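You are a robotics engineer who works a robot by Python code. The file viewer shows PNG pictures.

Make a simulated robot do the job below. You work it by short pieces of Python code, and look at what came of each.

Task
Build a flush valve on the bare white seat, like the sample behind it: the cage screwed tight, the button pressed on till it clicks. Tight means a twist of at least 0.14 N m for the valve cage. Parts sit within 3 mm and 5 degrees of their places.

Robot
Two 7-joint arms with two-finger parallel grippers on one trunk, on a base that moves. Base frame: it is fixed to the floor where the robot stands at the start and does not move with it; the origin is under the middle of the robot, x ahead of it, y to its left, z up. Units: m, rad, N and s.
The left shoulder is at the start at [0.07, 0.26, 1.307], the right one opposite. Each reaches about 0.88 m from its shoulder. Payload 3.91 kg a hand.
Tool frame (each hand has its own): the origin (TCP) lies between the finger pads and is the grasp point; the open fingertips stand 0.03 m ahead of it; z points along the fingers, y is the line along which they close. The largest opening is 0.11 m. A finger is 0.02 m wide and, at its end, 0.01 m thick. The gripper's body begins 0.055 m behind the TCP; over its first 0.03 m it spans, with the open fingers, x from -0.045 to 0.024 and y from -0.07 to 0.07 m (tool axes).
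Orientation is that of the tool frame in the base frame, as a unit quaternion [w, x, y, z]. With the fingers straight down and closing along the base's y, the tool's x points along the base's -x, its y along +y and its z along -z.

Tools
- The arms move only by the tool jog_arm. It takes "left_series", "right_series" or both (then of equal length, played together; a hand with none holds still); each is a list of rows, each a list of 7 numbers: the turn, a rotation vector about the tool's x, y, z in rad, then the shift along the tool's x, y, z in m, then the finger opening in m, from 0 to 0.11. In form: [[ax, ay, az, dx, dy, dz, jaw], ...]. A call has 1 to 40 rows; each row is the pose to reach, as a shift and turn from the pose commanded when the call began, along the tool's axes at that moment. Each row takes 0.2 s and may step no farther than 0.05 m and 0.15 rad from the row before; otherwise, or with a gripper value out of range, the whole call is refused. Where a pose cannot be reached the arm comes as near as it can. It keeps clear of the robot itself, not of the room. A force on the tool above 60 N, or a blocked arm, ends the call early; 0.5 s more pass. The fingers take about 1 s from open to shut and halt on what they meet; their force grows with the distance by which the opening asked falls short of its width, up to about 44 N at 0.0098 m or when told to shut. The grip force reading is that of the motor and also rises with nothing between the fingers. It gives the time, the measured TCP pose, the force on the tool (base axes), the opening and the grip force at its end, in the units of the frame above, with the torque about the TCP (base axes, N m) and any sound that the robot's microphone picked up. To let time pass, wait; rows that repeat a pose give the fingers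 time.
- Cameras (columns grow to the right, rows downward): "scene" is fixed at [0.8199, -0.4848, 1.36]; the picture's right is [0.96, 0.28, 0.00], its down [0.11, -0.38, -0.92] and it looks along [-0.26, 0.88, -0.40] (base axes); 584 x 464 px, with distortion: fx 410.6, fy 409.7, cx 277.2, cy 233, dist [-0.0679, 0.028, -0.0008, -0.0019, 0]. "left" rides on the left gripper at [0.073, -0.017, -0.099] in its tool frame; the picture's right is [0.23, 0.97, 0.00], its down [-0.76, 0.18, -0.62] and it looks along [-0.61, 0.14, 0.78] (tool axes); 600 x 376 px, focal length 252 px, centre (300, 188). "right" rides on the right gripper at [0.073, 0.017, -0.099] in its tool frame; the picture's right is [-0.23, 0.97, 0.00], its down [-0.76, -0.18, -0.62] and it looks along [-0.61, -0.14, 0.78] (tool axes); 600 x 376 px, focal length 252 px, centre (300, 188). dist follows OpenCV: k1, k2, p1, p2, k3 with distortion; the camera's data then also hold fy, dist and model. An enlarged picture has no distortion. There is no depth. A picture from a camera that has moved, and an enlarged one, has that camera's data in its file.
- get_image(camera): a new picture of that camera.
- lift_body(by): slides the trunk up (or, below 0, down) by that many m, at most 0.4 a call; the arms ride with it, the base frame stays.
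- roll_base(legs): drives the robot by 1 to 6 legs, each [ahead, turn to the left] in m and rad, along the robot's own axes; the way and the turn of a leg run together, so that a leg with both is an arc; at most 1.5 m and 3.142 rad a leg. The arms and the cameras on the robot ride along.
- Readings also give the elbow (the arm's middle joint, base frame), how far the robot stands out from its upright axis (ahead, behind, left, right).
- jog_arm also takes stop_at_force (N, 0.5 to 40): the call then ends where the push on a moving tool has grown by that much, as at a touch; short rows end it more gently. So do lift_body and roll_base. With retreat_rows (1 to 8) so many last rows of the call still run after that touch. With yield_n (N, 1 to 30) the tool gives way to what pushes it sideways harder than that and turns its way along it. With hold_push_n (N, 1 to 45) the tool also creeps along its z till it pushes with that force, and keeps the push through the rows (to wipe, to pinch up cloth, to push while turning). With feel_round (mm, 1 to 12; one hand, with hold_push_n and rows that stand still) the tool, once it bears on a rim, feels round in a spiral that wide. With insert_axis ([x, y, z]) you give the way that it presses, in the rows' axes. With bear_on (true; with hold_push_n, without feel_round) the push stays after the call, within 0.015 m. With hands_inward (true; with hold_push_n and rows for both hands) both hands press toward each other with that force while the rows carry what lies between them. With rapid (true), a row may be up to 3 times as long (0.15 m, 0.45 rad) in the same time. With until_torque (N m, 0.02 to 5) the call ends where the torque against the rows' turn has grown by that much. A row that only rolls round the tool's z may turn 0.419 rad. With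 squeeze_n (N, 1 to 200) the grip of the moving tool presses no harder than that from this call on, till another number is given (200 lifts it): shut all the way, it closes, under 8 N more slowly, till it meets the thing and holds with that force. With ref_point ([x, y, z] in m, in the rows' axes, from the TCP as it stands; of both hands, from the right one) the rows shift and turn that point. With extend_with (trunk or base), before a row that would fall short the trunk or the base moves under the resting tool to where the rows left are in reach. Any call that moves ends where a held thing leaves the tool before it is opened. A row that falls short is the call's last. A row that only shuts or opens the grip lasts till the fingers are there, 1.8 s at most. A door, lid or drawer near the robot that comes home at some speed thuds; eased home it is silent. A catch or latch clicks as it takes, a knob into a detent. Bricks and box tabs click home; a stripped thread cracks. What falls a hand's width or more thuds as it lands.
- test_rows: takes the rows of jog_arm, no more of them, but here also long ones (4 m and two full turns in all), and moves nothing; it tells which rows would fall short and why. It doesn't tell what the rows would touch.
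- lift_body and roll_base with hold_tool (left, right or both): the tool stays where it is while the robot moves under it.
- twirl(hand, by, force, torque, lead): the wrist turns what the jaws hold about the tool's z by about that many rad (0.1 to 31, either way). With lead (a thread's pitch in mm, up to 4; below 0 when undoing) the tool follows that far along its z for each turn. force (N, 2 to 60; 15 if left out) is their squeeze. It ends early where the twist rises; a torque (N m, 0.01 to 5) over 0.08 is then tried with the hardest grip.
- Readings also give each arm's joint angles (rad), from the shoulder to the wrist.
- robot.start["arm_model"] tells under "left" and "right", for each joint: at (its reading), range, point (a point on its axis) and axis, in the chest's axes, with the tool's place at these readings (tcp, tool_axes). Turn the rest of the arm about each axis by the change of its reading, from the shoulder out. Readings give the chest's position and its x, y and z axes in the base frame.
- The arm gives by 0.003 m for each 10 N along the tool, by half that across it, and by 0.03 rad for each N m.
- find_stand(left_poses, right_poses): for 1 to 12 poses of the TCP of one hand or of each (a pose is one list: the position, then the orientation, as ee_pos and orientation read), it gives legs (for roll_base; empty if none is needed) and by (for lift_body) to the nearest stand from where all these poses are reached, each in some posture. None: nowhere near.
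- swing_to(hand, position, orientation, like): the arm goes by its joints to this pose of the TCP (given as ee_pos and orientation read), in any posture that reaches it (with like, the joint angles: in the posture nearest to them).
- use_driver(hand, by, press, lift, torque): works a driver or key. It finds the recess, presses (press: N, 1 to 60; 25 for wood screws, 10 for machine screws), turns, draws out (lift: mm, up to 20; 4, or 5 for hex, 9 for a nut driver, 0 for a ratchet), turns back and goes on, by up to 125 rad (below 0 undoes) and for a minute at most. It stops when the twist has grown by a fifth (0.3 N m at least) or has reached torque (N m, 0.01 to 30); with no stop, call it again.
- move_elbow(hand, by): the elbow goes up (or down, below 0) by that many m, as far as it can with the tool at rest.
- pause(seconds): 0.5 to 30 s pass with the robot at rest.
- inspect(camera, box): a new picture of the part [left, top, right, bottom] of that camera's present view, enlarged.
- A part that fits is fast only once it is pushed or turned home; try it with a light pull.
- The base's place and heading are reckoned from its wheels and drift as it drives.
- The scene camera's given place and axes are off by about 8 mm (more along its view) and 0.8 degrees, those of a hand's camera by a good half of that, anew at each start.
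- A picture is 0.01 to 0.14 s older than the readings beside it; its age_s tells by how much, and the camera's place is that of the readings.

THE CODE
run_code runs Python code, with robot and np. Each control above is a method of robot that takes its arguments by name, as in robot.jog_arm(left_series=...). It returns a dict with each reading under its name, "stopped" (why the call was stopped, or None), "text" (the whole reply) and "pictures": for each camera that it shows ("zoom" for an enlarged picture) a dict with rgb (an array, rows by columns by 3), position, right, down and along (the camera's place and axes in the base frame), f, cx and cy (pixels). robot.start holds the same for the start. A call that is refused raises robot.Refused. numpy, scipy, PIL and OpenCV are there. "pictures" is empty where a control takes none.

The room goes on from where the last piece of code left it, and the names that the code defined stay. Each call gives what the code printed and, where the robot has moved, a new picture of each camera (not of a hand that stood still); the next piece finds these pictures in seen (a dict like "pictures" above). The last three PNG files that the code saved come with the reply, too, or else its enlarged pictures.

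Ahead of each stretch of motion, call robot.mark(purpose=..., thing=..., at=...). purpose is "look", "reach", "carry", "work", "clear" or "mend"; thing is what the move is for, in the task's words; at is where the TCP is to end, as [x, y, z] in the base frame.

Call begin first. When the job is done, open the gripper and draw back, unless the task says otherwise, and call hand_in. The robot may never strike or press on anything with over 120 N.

Request:
begin()

```text
The code runs in /workdir/runs/start0.
clock: 0.0
left_ee_pos: [0.354, 0.4741, 1.2122]
left_orientation: [0.0, 0.0, 1.0, 0.0]
left_ft_force: [0.8, 0.1, -0.5]
left_torque: [-0.03, -0.02, 0.02]
left_opening: 0.1099
left_finger_force: 0.0
left_joint angles: [-0.119, 2.231, 0.154, 2.201, -1.148, 0.517, 2.407]
left_elbow: [0.1302, 0.558, 1.5364]
right_ee_pos: [0.3157, -0.0021, 1.1873]
right_orientation: [0.0, 0.0, 1.0, 0.0]
right_ft_force: [0.2, -0.2, -0.6]
right_torque: [0.0, 0.02, 0.02]
right_opening: 0.1103
right_finger_force: 0.2
right_joint angles: [1.969, -0.021, -1.386, 2.21, -1.459, 0.419, -2.419]
right_elbow: [0.4158, -0.2221, 1.458]
trunk travel left (down, up): [-0.817, 0.123]
robot x, y, heading: [-0.0003, 0.0023, 0.001]
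stands out: [0.499, 0.284, 0.64, 0.323]
chest position: [-0.0002, 0.0, 1.308]
chest axes: [[1.0, 0.0, -0.0001], [0.0, 1.0, -0.0002], [0.0001, 0.0002, 1.0]]
at 0 s; pictures: scene, right, left
```

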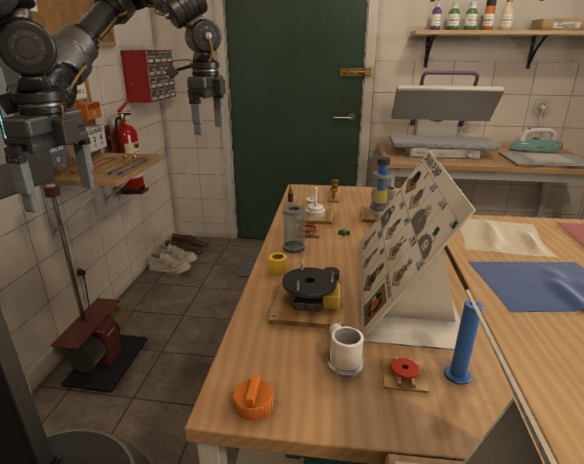

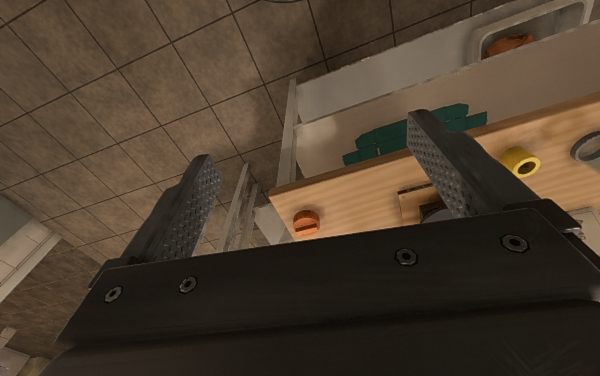

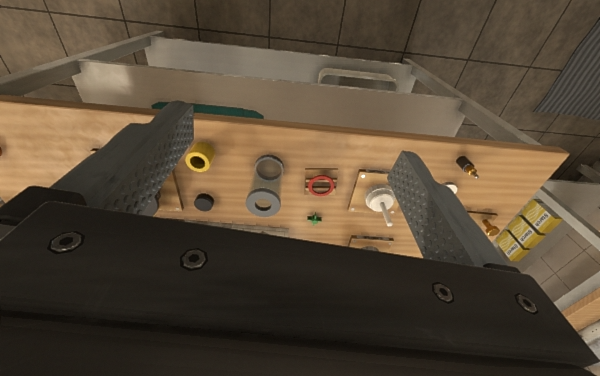

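```python
import json
from PIL import Image
for k,v in robot.start.items():
    if k not in ('pictures',): print(k, v if k!='text' else '')
for k,p in robot.start['pictures'].items():
    print(k,{a:b for a,b in p.items() if a!='rgb'})
r=robot.inspect(camera='scene',box=[270,140,420,260])
print(r['text'])
print({a:b for a,b in r['pictures']['zoom'].items() if a!='rgb'}, r['pictures']['zoom']['rgb'].shape)
Image.fromarray(r['pictures']['zoom']['rgb']).save('a.png')
r=robot.inspect(camera='scene',box=[330,140,500,350])
Image.fromarray(r['pictures']['zoom']['rgb']).save('b.png')
r=robot.inspect(camera='left',box=[230,130,430,260])
Image.fromarray(r['pictures']['zoom']['rgb']).save('c.png')
```

```text
stopped None
text 
clock 0.0
left_ee_pos [0.354, 0.4741, 1.2122]
left_orientation [0.0, 0.0, 1.0, 0.0]
left_ft_force [0.8, 0.1, -0.5]
left_torque [-0.03, -0.02, 0.02]
left_opening 0.1099
left_finger_force 0.0
left_joint angles [-0.119, 2.231, 0.154, 2.201, -1.148, 0.517, 2.407]
left_elbow [0.1302, 0.558, 1.5364]
right_ee_pos [0.3157, -0.0021, 1.1873]
right_orientation [0.0, 0.0, 1.0, 0.0]
right_ft_force [0.2, -0.2, -0.6]
right_torque [0.0, 0.02, 0.02]
right_opening 0.1103
right_finger_force 0.2
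right_joint angles [1.969, -0.021, -1.386, 2.21, -1.459, 0.419, -2.419]
right_elbow [0.4158, -0.2221, 1.458]
trunk travel left (down, up) [-0.817, 0.123]
robot x, y, heading [-0.0003, 0.0023, 0.001]
stands out [0.499, 0.284, 0.64, 0.323]
chest position [-0.0002, 0.0, 1.308]
chest axes [[1.0, 0.0, -0.0001], [0.0, 1.0, -0.0002], [0.0001, 0.0002, 1.0]]
arm_model {'left': {'at': [-0.11868, 2.2314, 0.15394, 2.20069, -1.14843, 0.51697, 2.40698], 'range': [[-1.15192, 2.96706], [-0.40143, 2.56563], [-2.56563, 2.56563], [0.03491, 2.51327], [-1.46608, 1.46608], [-2.00713, 2.00713], [-3.00197, 3.00197]], 'point': [[0.0698, 0.1875, 0.0001], [0.0698, 0.2599, 0.0001], [0.0781, 0.3495, 0.0693], [0.1282, 0.5557, 0.2309], [0.325, 0.4482, 0.1635], [0.3534, 0.4739, 0.0961], [0.3534, 0.4739, 0.0411]], 'axis': [[0.0, -1.0, -0.0002], [0.993, 0.0, -0.1182], [-0.0725, -0.7895, -0.6095], [0.0599, 0.6065, -0.7928], [-0.645, -0.5826, -0.4945], [-0.6703, 0.7421, 0.0], [-0.0002, -0.0002, 1.0]], 'slides': [False, False, False, False, False, False, False], 'tcp': [0.3534, 0.4739, -0.0939], 'tool_axes': [[-1.0, 0.0001, -0.0002], [0.0001, 1.0, 0.0002], [0.0002, 0.0002, -1.0]]}, 'right': {'at': [1.96803, -0.02164, -1.38544, 2.21011, -1.45997, 0.41905, -2.41972], 'range': [[-1.15192, 2.96706], [-0.40143, 2.56563], [-2.56563, 2.56563], [0.03491, 2.51327], [-1.46608, 1.46608], [-2.00713, 2.00713], [-3.00197, 3.00197]], 'point': [[0.0698, -0.1881, 0.0], [0.0698, -0.2604, 0.0], [0.1745, -0.258, 0.0439], [0.4159, -0.2218, 0.1514], [0.2926, -0.0231, 0.1406], [0.3162, -0.0022, 0.0698], [0.3162, -0.0022, 0.0148]], 'axis': [[0.0, -1.0, -0.0002], [0.3869, 0.0002, -0.9221], [0.9219, 0.0215, 0.3868], [-0.3766, -0.1844, 0.9078], [0.6857, 0.6035, 0.407], [-0.6607, 0.7506, 0.0002], [0.0, 0.0003, -1.0]], 'slides': [False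, False, False, False, False, False, False], 'tcp': [0.3162, -0.0022, -0.1202], 'tool_axes': [[-1.0, 0.0, 0.0], [0.0, 1.0, 0.0003], [0.0, 0.0003, -1.0]]}}
scene {'position': array([ 0.8199, -0.4848,  1.36  ]), 'right': array([0.9589, 0.2839, 0.    ]), 'down': array([ 0.1138, -0.3842, -0.9162]), 'along': array([-0.2601,  0.8785, -0.4007]), 'f': 410.6, 'cx': 277.2, 'cy': 233.0, 'fy': 409.7, 'dist': array([-0.0679,  0.028 , -0.0008, -0.0019,  0.    ]), 'model': 'radial', 'age_s': 0.056}
right {'position': array([0.2448, 0.0146, 1.2861]), 'right': array([0.2271, 0.9738, 0.0017]), 'down': array([ 0.7606, -0.1785,  0.6243]), 'along': array([ 0.6083, -0.1405, -0.7812]), 'f': 251.5, 'cx': 300.0, 'cy': 188.0, 'age_s': 0.032}
left {'position': array([0.2799, 0.4586, 1.3105]), 'right': array([-2.282e-01,  9.737e-01, -4.000e-04]), 'down': array([0.7612, 0.1785, 0.6235]), 'along': array([ 0.6072,  0.1419, -0.7818]), 'f': 251.5, 'cx': 300.0, 'cy': 188.0, 'age_s': 0.036}
3.80 times; it has an f, cx and cy of its own
{'position': array([ 0.8199, -0.4848,  1.36  ]), 'right': array([0.9589, 0.2839, 0.    ]), 'down': array([ 0.1138, -0.3842, -0.9162]), 'along': array([-0.2601,  0.8785, -0.4007]), 'f': 1560.2, 'cx': 30.7, 'cy': 358.1, 'age_s': 0.056} (462, 584, 3)
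at 0 s; pictures: a.png, b.png, c.png
```

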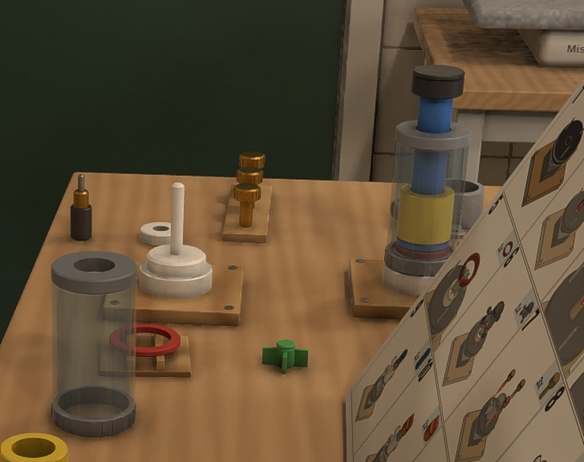

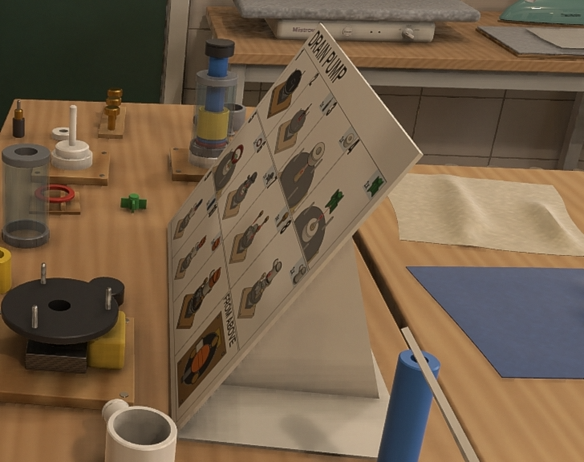

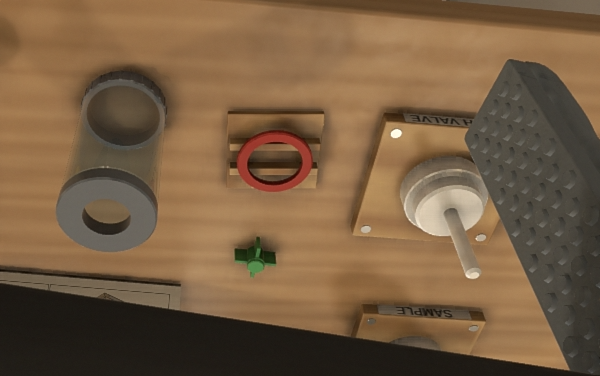

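```python
def zoom(cam,box,name=None):
    r=robot.inspect(camera=cam,box=box)
    p=r['pictures']['zoom']
    if name: Image.fromarray(p['rgb']).save(name)
    return p
Z={}
def big(p,name,s=2):
    im=Image.fromarray(p['rgb']); im.resize((int(im.width*s),int(im.height*s)),Image.BICUBIC).save(name)
Z['sample']=zoom('scene',[338,150,432,228]); big(Z['sample'],'a.png')
Z['near']=zoom('scene',[370,290,500,400]); big(Z['near'],'b.png')
Z['mid']=zoom('scene',[250,230,360,330]); big(Z['mid'],'c.png')
```

```text
at 0 s; pictures: a.png, b.png, c.png
```

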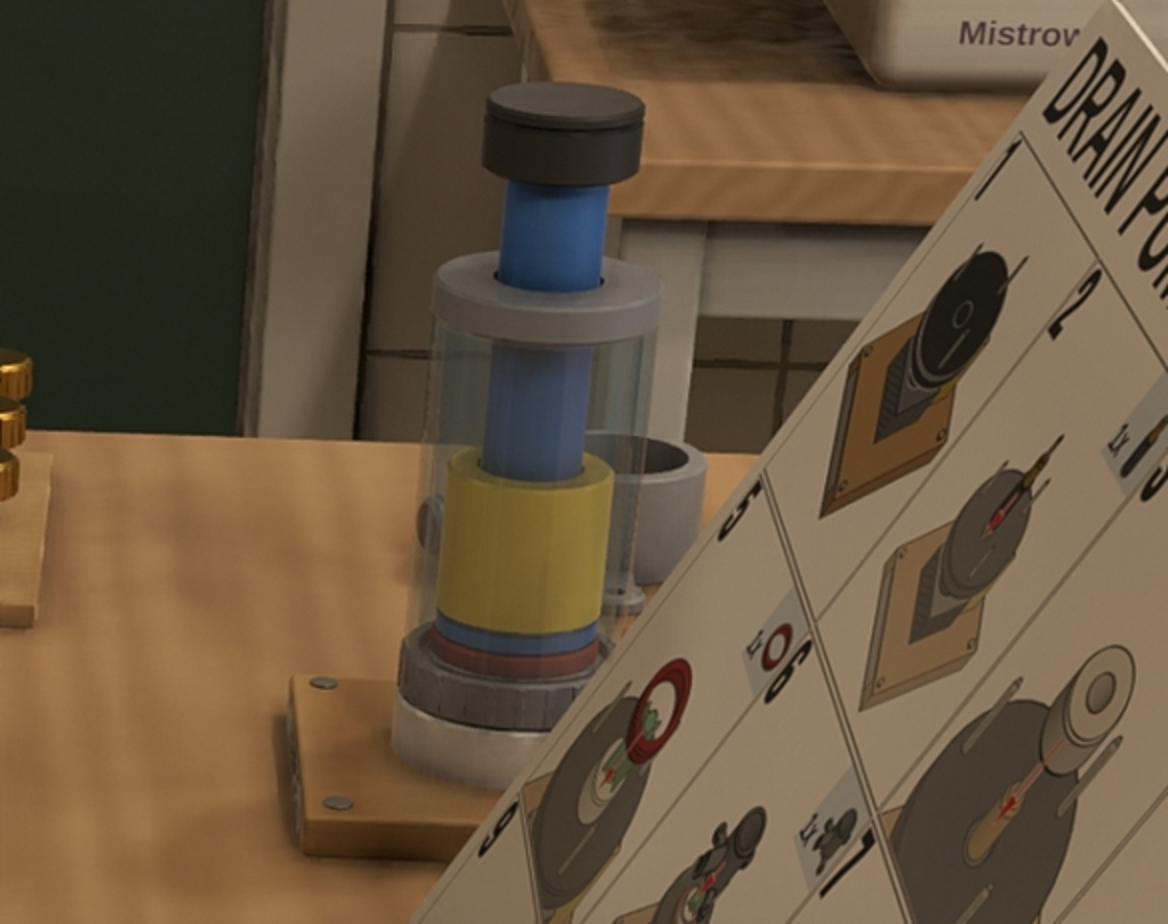

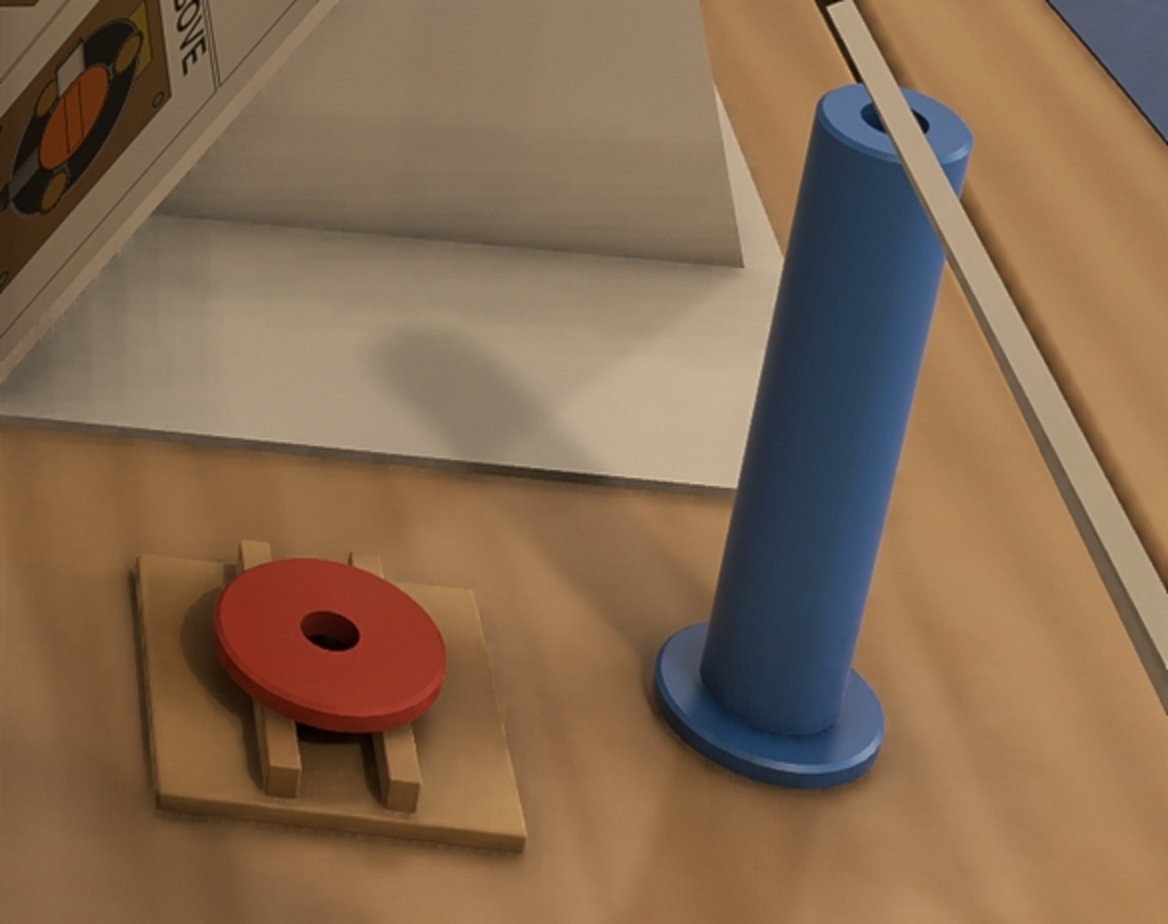

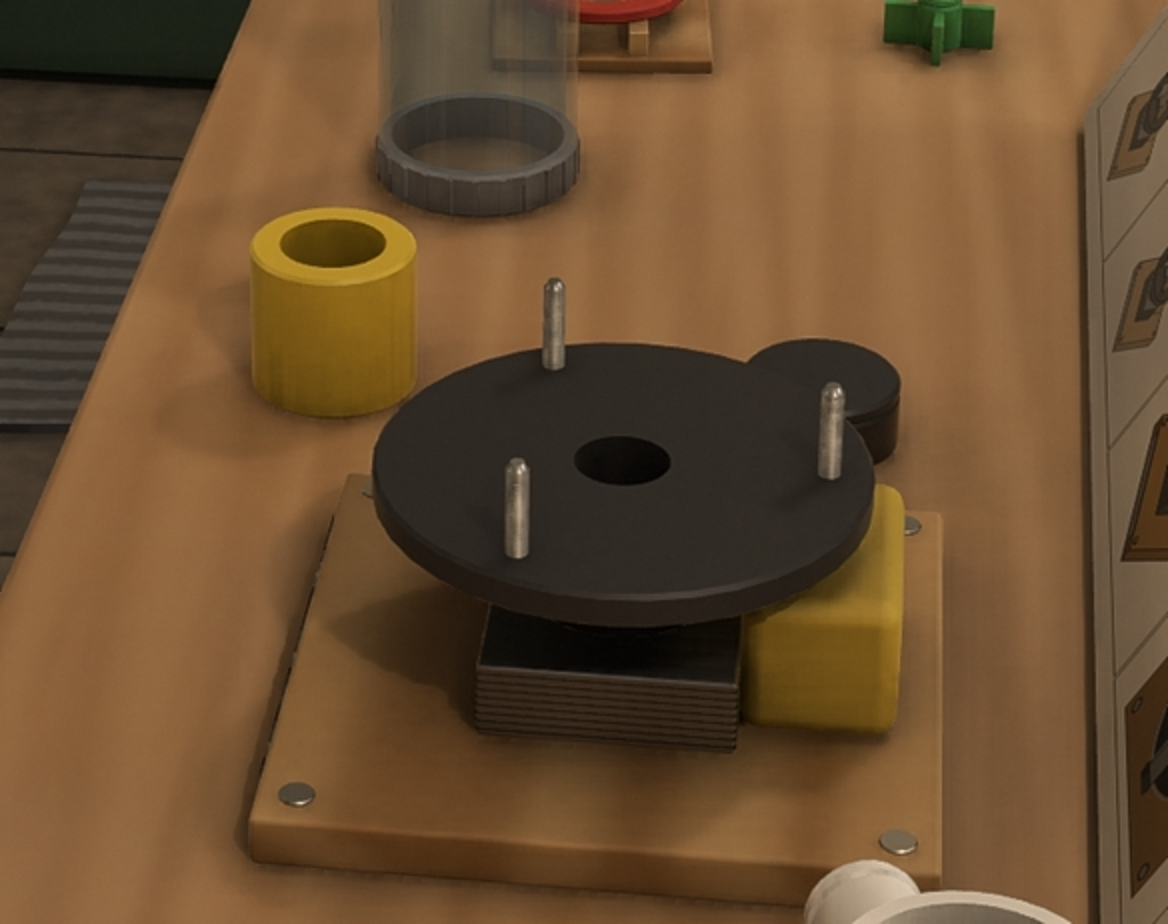

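```python
Z['r1']=zoom('right',[200,140,380,260]); big(Z['r1'],'a.png')
Z['l1']=zoom('left',[150,125,310,235]); big(Z['l1'],'b.png')
Z['s0']=zoom('scene',[150,120,584,464]); big(Z['s0'],'c.png')
```

```text
at 0 s; pictures: a.png, b.png, c.png
```

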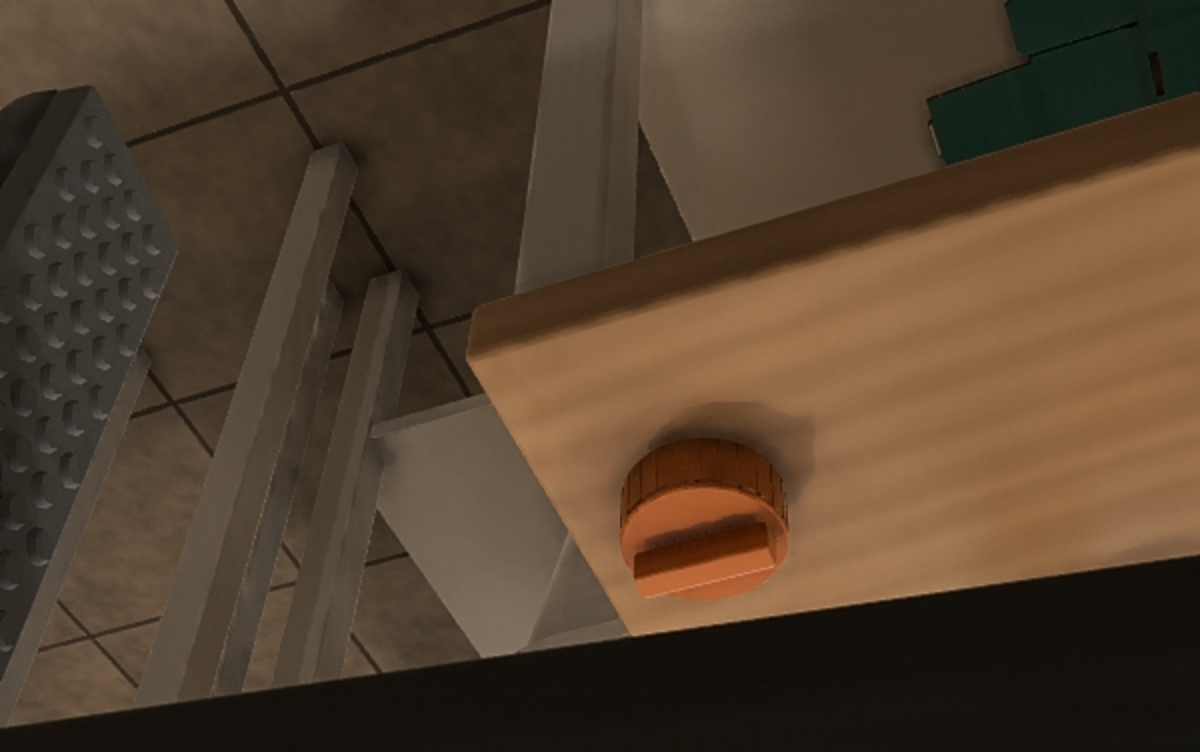

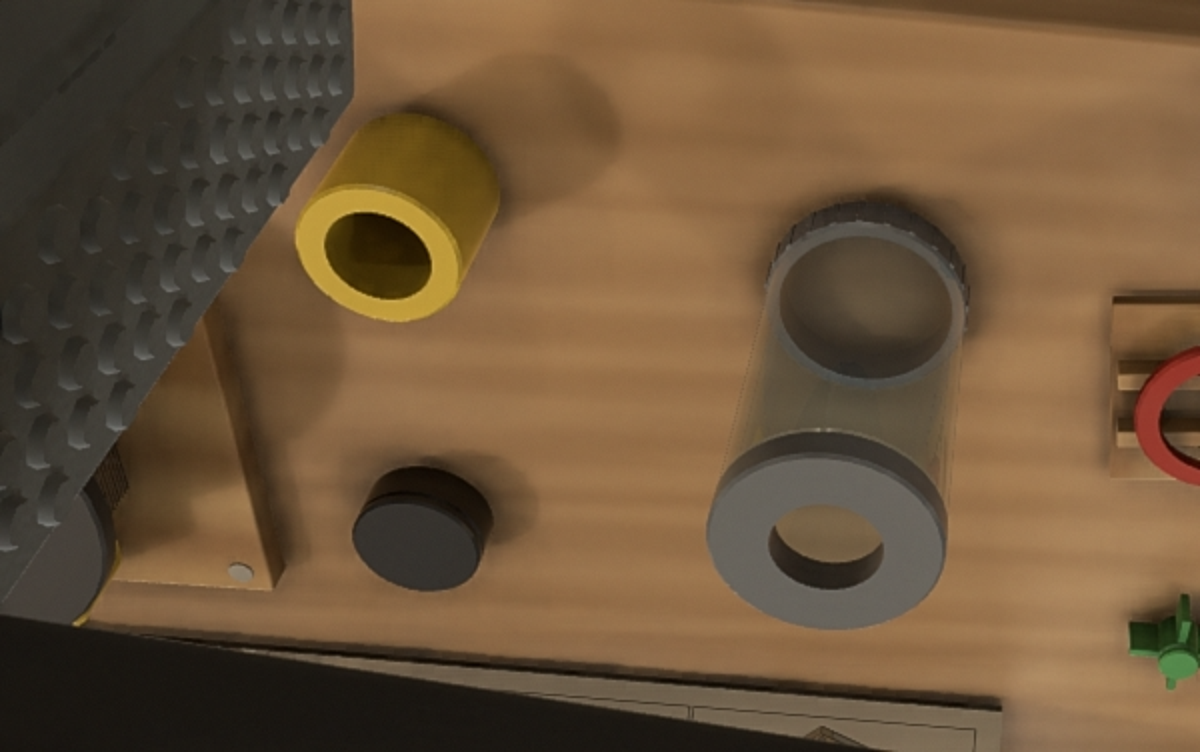

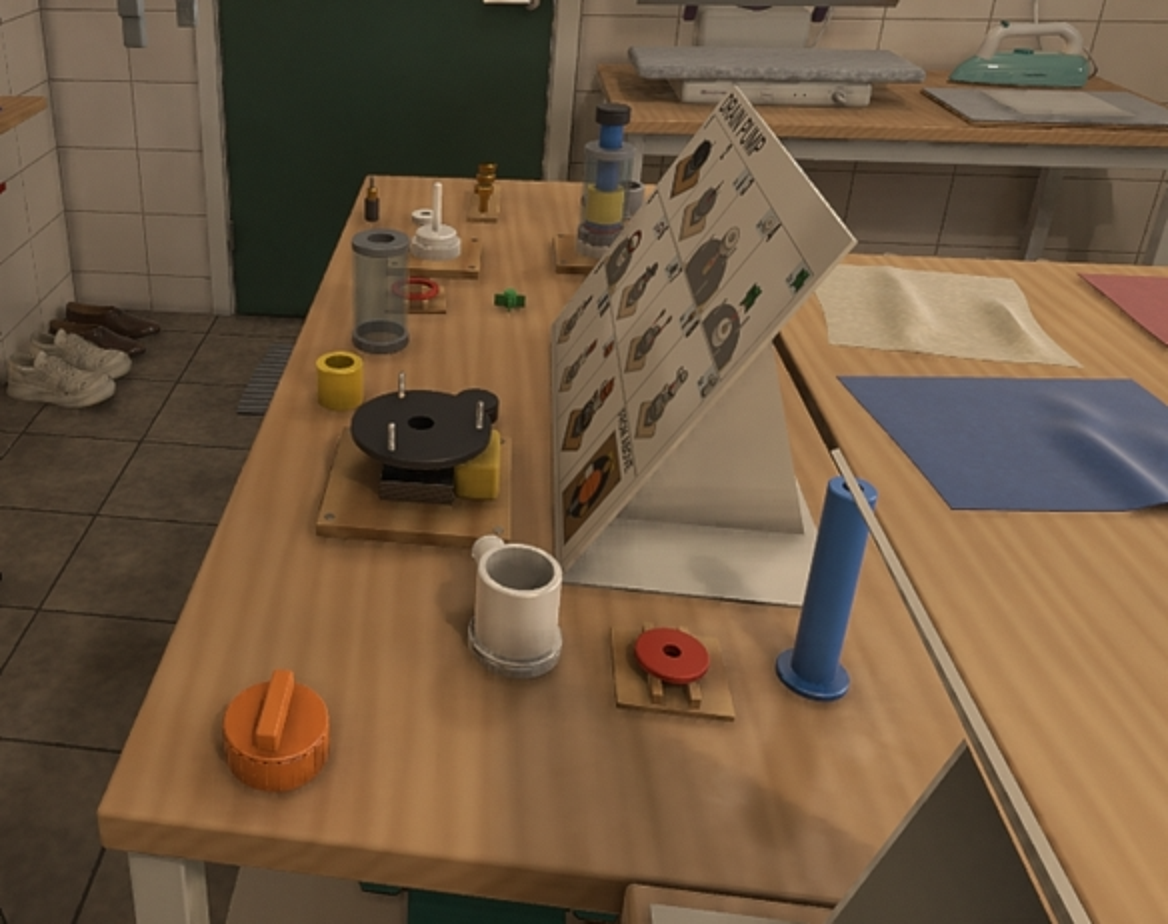

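```python
import cv2
from scipy.spatial.transform import Rotation as Rot
from scipy.optimize import least_squares
np.set_printoptions(precision=4,suppress=True,linewidth=150)
def ray(p,u,v):
    d=np.array(p['along'])+(u-p['cx'])/p['f']*np.array(p['right'])+(v-p['cy'])/p.get('fy',p['f'])*np.array(p['down'])
    return np.array(p['position']),d/np.linalg.norm(d)
def proj(p,X):
    d=np.atleast_2d(X)-p['position']
    z=d@p['along']
    return np.stack([p['cx']+p['f']*(d@p['right'])/z,p['cy']+p.get('fy',p['f'])*(d@p['down'])/z],-1)
def onz(p,u,v,z):
    o,d=ray(p,u,v); return o+d*(z-o[2])/d[2]
def tri(*obs):
    A=np.zeros((3,3));b=np.zeros(3);rs=[]
    for p,u,v in obs:
        o,d=ray(p,u,v);M=np.eye(3)-np.outer(d,d);A+=M;b+=M@o;rs.append((M,o))
    X=np.linalg.solve(A,b)
    return X,[round(float(np.linalg.norm(M@(X-o))),4) for M,o in rs]
Z['s1']=zoom('scene',[270,140,420,260]); Z['l2']=zoom('left',[230,130,430,260])
def h(k,u,v): return (Z[k],(u+.5)/2-.5,(v+.5)/2-.5)
def g(k,u,v): return (Z[k],u,v)
print('float top',tri(h('mid',333,243),h('l1',378,254)))
print('button top',tri(h('mid',822,380),h('l1',417,545)))
print('cage top',tri(g('s1',95,265),h('l1',826,545)))
print('cage ring top',tri(h('mid',478,138),h('l1',866,305)))
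print('pin top',tri(g('s1',178,184),g('l2',473,274)))
print('impeller',tri(g('s1',285,343),g('l2',256,267)))
print('screw',tri(g('s1',229,305),g('l2',366,229)))
print('screw',tri(g('s1',233,268),g('l2',481,238)))
print('pump screw',tri(h('mid',908,525),h('l1',240,572)))
print('corner',tri(h('s0',98,815),h('r1',467,362)))
print('orange',tri(h('s0',275,705),h('r1',706,572)))
Z['seat']=zoom('scene',[275,170,373,247]); big(Z['seat'],'a.png')
Z['r2']=zoom('right',[470,120,600,220]); big(Z['r2'],'b.png')
Z['l3']=zoom('left',[335,155,435,235]); big(Z['l3'],'c.png')
```

```text
float top (array([0.5727, 0.3351, 0.922 ]), [0.0066, 0.0066])
button top (array([0.7004, 0.3375, 0.9005]), [0.0059, 0.0059])
cage top (array([0.5796, 0.4651, 0.9962]), [0.005, 0.005])
cage ring top (array([0.5788, 0.4654, 0.8932]), [0.006, 0.006])
pin top (array([0.5883, 0.7079, 0.9812]), [0.0039, 0.0039])
impeller (array([0.6953, 0.5925, 0.9014]), [0.0045, 0.0045])
screw (array([0.6399, 0.6675, 0.8966]), [0.0052, 0.0052])
screw (array([0.6284, 0.7603, 0.8946]), [0.004, 0.004])
pump screw (array([0.7303, 0.2794, 0.8971]), [0.0064, 0.0064])
corner (array([ 0.5768, -0.1289,  0.8762]), [0.0027, 0.0027])
orange (array([ 0.6569, -0.0638,  0.9153]), [0.002, 0.002])
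at 0 s; pictures: a.png, b.png, c.png
```

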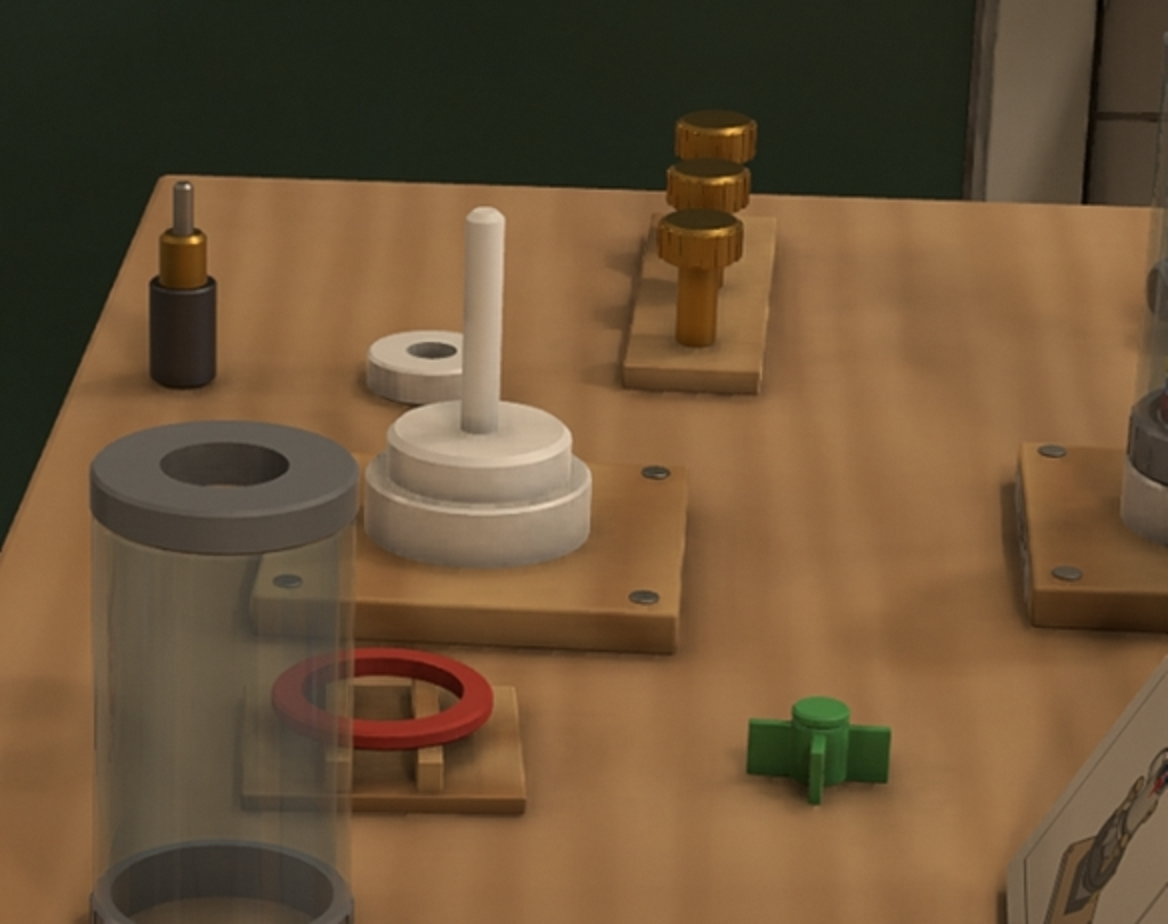

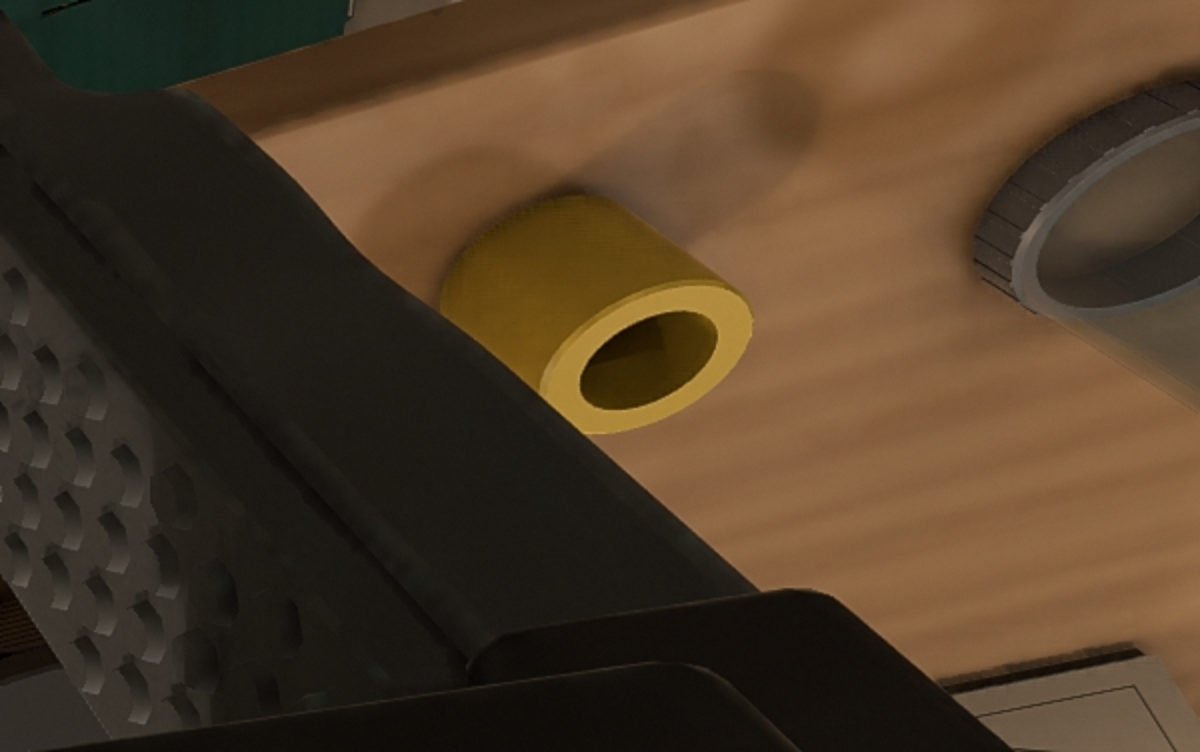

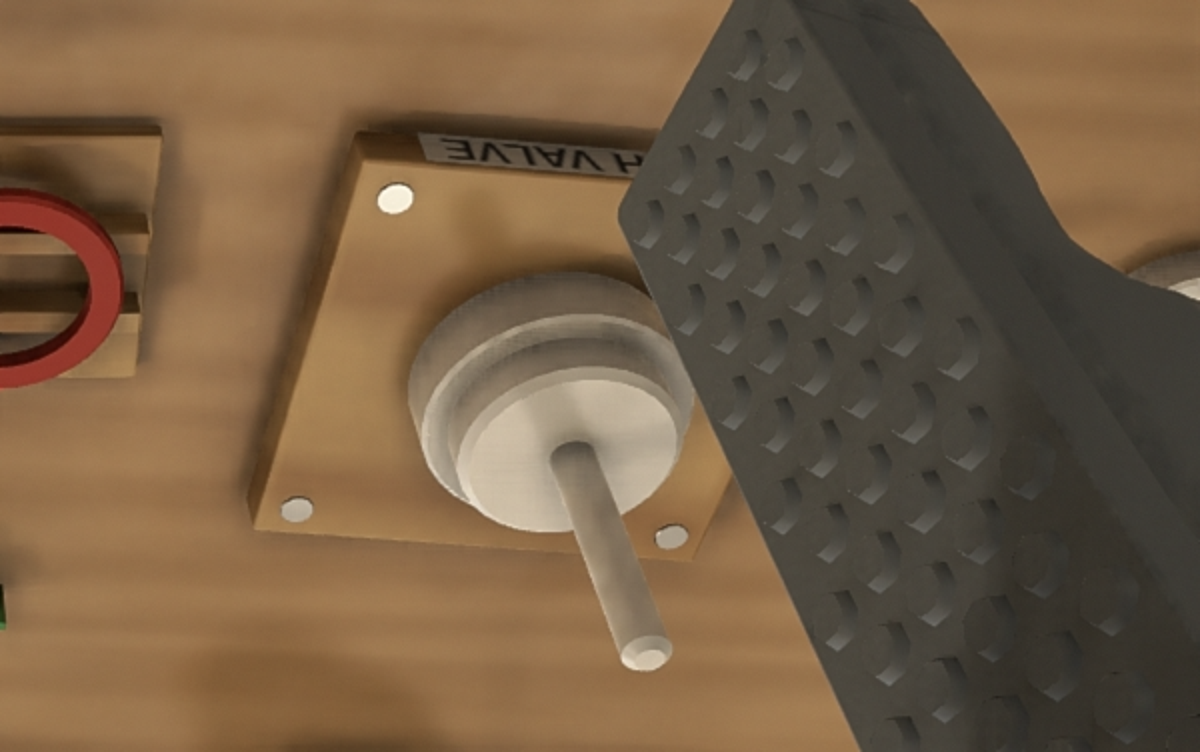

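```python
print('float L/R',tri(h('r2',649,359),h('l1',378,254)))
print('float S/R',tri(h('r2',649,359),h('mid',333,243)))
zt=0.878
print('disc',onz(*h('near',330,630),zt+0.018))
print('tube base',onz(*h('near',770,697),zt+0.005))
for z in (1.0,1.01,1.02,1.03): print('tube top',z,onz(*h('near',895,122),z))
print('table corners',onz(*h('s0',98,815),zt),onz(*h('s0',366,176),zt), onz(*h('s0',830,893),zt), onz(*h('s0',775,345),zt))
print('card foot',onz(*h('s0',562,583),zt),onz(*h('s0',800,603),zt),onz(*h('s0',552,325),zt+0.01))
for z in (1.05,1.1,1.13,1.16): print('card top',z,onz(*h('s0',857,243),z),onz(*h('s0',736,86),z),'card2',onz(*h('s0',835,450),z),onz(*h('s0',1075,920),z))
print('sample',onz(*h('sample',505,740),zt+0.015))
for z in (1.04,1.06,1.08,1.1): print(onz(*h('sample',565,103),z))
print('pump',onz(*h('mid',622,460),zt+0.06),'white',onz(*h('s0',515,645),zt))
print([m for m in dir(robot) if not m.startswith('_')])
```

```text
float L/R (array([0.5625, 0.335 , 0.9309]), [0.0029, 0.0029])
float S/R (array([0.5756, 0.3455, 0.9208]), [0.0001, 0.0001])
disc [0.8734 0.0695 0.896 ]
tube base [0.9595 0.0902 0.883 ]
tube top 1.0 [0.9657 0.1222 1.    ]
tube top 1.01 [0.9617 0.1053 1.01  ]
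tube top 1.02 [0.9576 0.0884 1.02  ]
tube top 1.03 [0.9536 0.0716 1.03  ]
table corners [ 0.579  -0.1277  0.878 ] [0.4094 1.0556 0.878 ] [ 0.9521 -0.0653  0.878 ] [0.9756 0.5932 0.878 ]
card foot [0.8002 0.1402 0.878 ] [0.9597 0.1651 0.878 ] [0.749  0.5553 0.888 ]
card top 1.05 [1.0017 0.4366 1.05  ] [0.9335 1.0609 1.05  ] card2 [0.9414 0.0762 1.05  ] [ 0.9774 -0.2032  1.05  ]
card top 1.1 [0.9724 0.288  1.1   ] [0.9152 0.8116 1.1   ] card2 [ 0.9218 -0.0143  1.1   ] [ 0.952  -0.2486  1.1   ]
card top 1.13 [0.9548 0.1988 1.13  ] [0.9042 0.662  1.13  ] card2 [ 0.91   -0.0686  1.13  ] [ 0.9367 -0.2759  1.13  ]
card top 1.16 [0.9372 0.1096 1.16  ] [0.8932 0.5124 1.16  ] card2 [ 0.8983 -0.1229  1.16  ] [ 0.9215 -0.3031  1.16  ]
sample [0.7841 0.7918 0.893 ]
[0.7782 0.9242 1.04  ]
[0.7808 0.8361 1.06  ]
[0.7834 0.748  1.08  ]
[0.786 0.66  1.1  ]
pump [0.6767 0.2295 0.938 ] white [0.7769 0.0678 0.878 ]
['Refused', 'start']
at 0 s; pictures: none, as the robot has not moved
```

```python
Z['room']=zoom('scene',[0,0,584,464]); big(Z['room'],'a.png')
Z['grip']=zoom('scene',[0,0,280,222]); big(Z['grip'],'b.png')
Z['grip2']=zoom('scene',[120,0,300,143]); big(Z['grip2'],'c.png')
```

```text
at 0 s; pictures: a.png, b.png, c.png
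```

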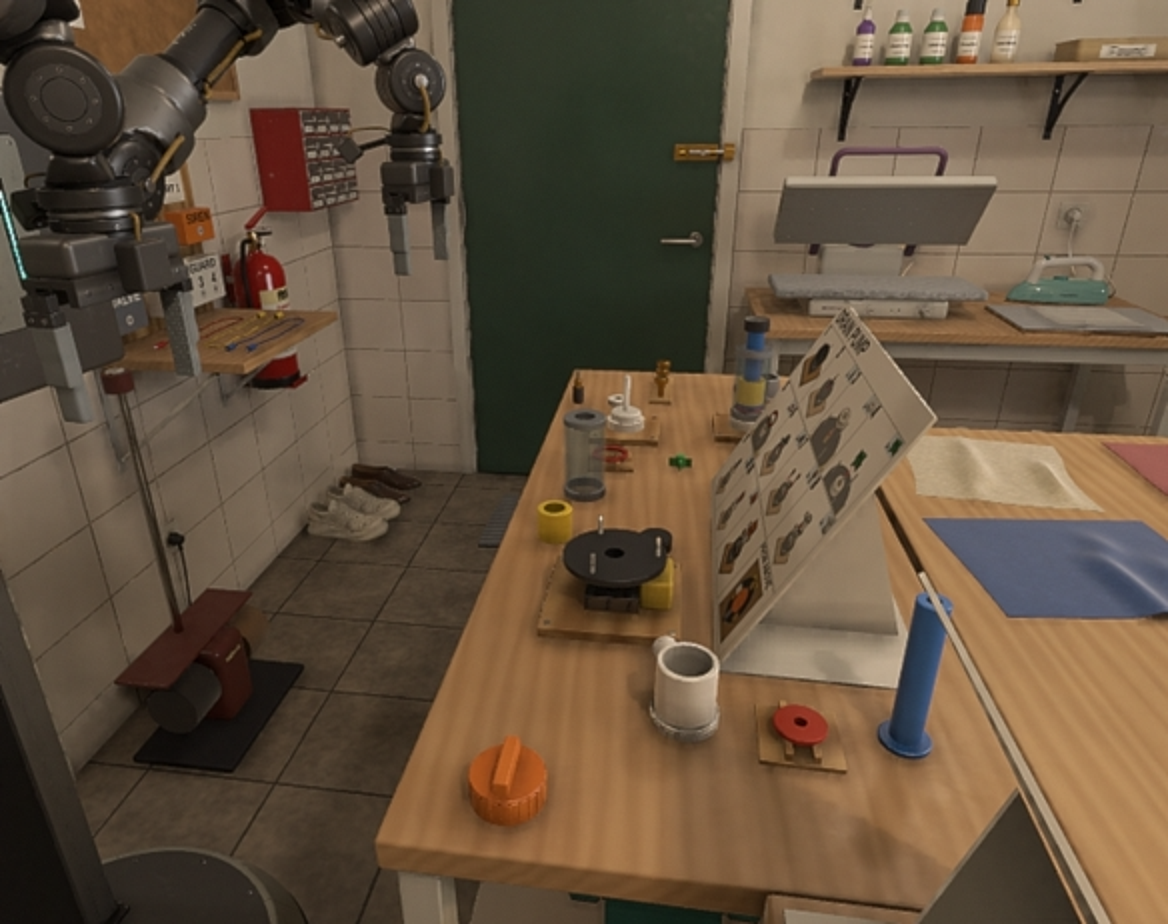

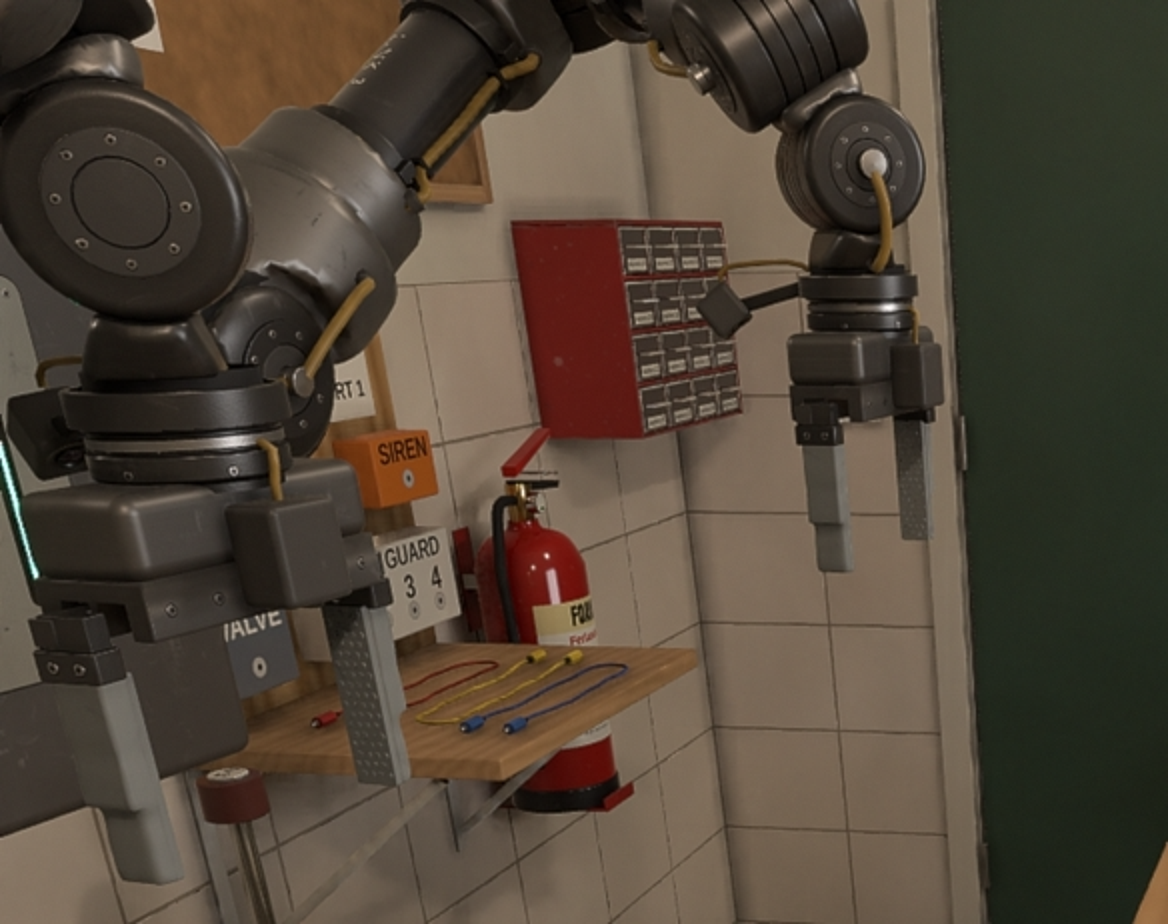

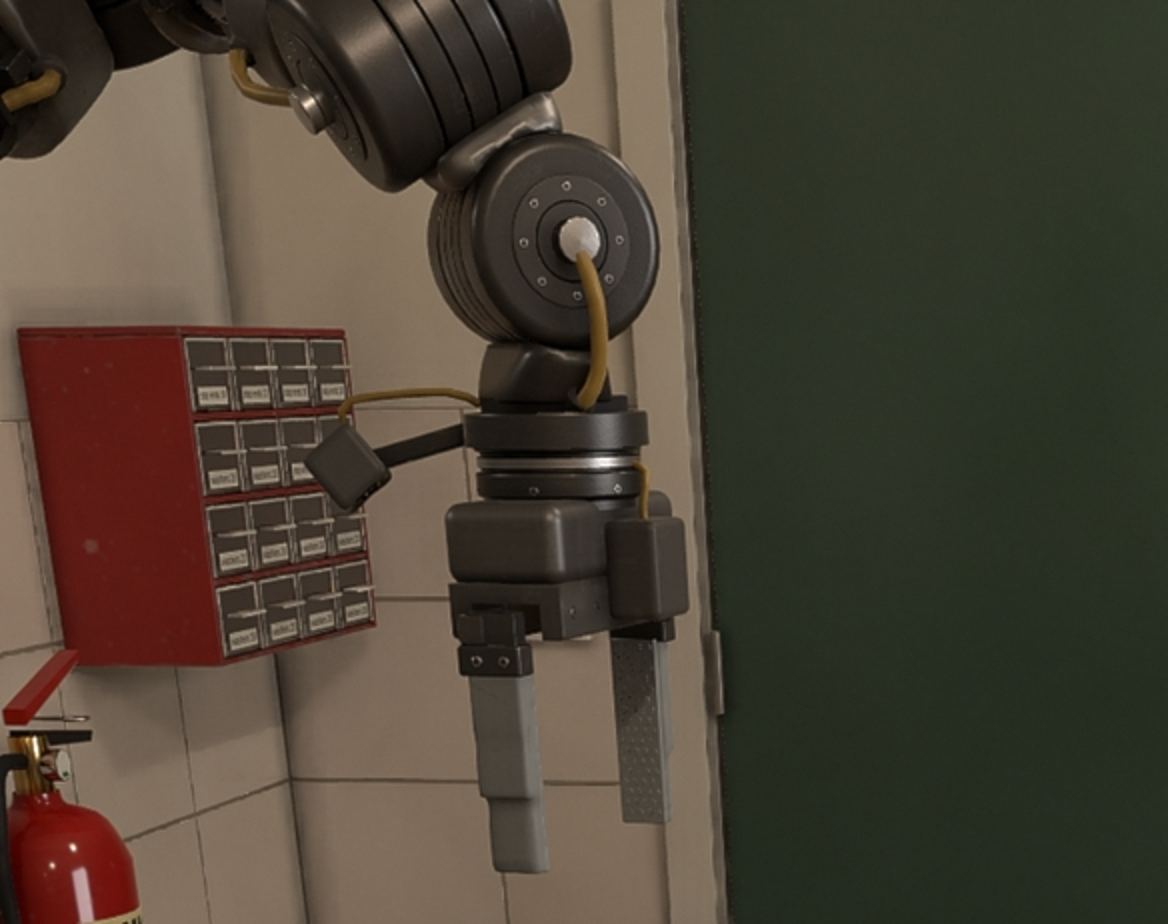

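```python
print('wall',onz(*h('room',80,770),0),onz(*h('room',300,530),0),onz(*h('room',360,470),0))
print('polisher',onz(*h('room',303,665),0),onz(*h('room',232,770),0))
for z in (0.9,1.0): print('shelf',onz(*h('room',247,367),z),onz(*h('room',337,314),z),onz(*h('room',125,360),z))
for z in (0.2,0.25,0.3,0.35): print('base',z,[round(np.linalg.norm(onz(*h('room',u,v),z)[:2]),3) for u,v in [(110,860),(170,848),(240,860),(280,890),(303,920)]])
AM=robot.start['arm_model']
def fk(hand,q,pts=False):
    m=AM[hand];R=np.eye(3);t=np.zeros(3);P=[]
    for i in range(7):
        a=np.array(m['axis'][i]);a/=np.linalg.norm(a);p=np.array(m['point'][i])
        P.append(R@p+t)
        th=q[i]-m['at'][i];K=np.array([[0,-a[2],a[1]],[a[2],0,-a[0]],[-a[1],a[0],0]])
        Ri=np.eye(3)+np.sin(th)*K+(1-np.cos(th))*K@K
        t=t+R@(p-Ri@p);R=R@Ri
    T=R@np.array(m['tcp'])+t;RR=R@np.array(m['tool_axes']).T
    return (T,RR,np.array(P)) if pts else (T,RR)
R0=np.diag([-1.,1,-1])
def Rz(a): return Rot.from_rotvec([0,0,a]).as_matrix()
def Rd(deg): return Rz(np.radians(deg))@R0
def quat(R):
    x,y,z,w=Rot.from_matrix(R).as_quat();return [w,x,y,z]
def mat(q): return Rot.from_quat([q[1],q[2],q[3],q[0]]).as_matrix()
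def ik(hand,p,R,q0,base=(0,0,0),cz=1.308,w=0.003):
    B=Rz(base[2]);pc=B.T@(np.array(p)-[base[0],base[1],cz]);Rc=B.T@R
    rg=np.array(AM[hand]['range'])
    q0=np.clip(q0,rg[:,0]+0.031,rg[:,1]-0.031)
    def f(q):
        T,RR=fk(hand,q)
        return np.r_[T-pc,0.3*Rot.from_matrix(RR@Rc.T).as_rotvec(),w*(q-q0)]
    s=least_squares(f,q0,bounds=(rg[:,0]+0.03,rg[:,1]-0.03),max_nfev=60)
    return s.x,np.linalg.norm(s.fun[:6])
print(fk('right',np.zeros(7),True))
poses=[[0.873,0.07,0.915]+quat(Rd(8)),[0.96,0.09,1.01]+quat(Rd(98)),[0.588,0.708,0.95]+quat(Rd(60)),[0.588,0.708,1.18]+quat(Rd(60))]
print(robot.find_stand(right_poses=poses)['text'])
poses+=[[0.57,0.337,0.92]+quat(Rd(60)),[0.70,0.337,0.91]+quat(Rd(60)),[0.58,0.465,0.99]+quat(Rd(60))]
print(robot.find_stand(right_poses=poses)['text'])
```

```text
wall [-0.6048  0.5091  0.    ] [-0.7746  1.6553  0.    ] [-0.8331  2.1946  0.    ]
polisher [-0.3287  0.9843  0.    ] [-0.2712  0.6079  0.    ]
shelf [-0.2195  0.8171  0.9   ] [-0.2963  1.2954  0.9   ] [-0.498  0.788  0.9  ]
shelf [0.0065 0.5341 1.    ] [-0.0536  0.9084  1.    ] [-0.2115  0.5113  1.    ]
base 0.2 [np.float64(0.281), np.float64(0.282), np.float64(0.28), np.float64(0.282), np.float64(0.291)]
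base 0.25 [np.float64(0.23), np.float64(0.239), np.float64(0.254), np.float64(0.271), np.float64(0.291)]
base 0.3 [np.float64(0.181), np.float64(0.201), np.float64(0.235), np.float64(0.267), np.float64(0.295)]
base 0.35 [np.float64(0.135), np.float64(0.169), np.float64(0.225), np.float64(0.27), np.float64(0.305)]
(array([ 0.0699, -0.2604, -0.878 ]), array([[-1.    , -0.    , -0.0001],
       [-0.    ,  1.    ,  0.0001],
       [ 0.0001,  0.0001, -1.    ]]), array([[ 0.0698, -0.1881,  0.    ],
       [ 0.0698, -0.2604, -0.    ],
       [ 0.0698, -0.2604, -0.1136],
       [ 0.1008, -0.2604, -0.3785],
       [ 0.0699, -0.2604, -0.6105],
       [ 0.0699, -0.2604, -0.688 ],
       [ 0.0699, -0.2604, -0.743 ]]))
legs: [[0.0, 1.107], [0.3354, 0.0], [0.0, -0.059]]
by: 0.0
legs: [[0.0, 0.785], [0.2121, 0.0], [0.0, 0.785]]
by: 0.0
at 0 s; pictures: scene
```

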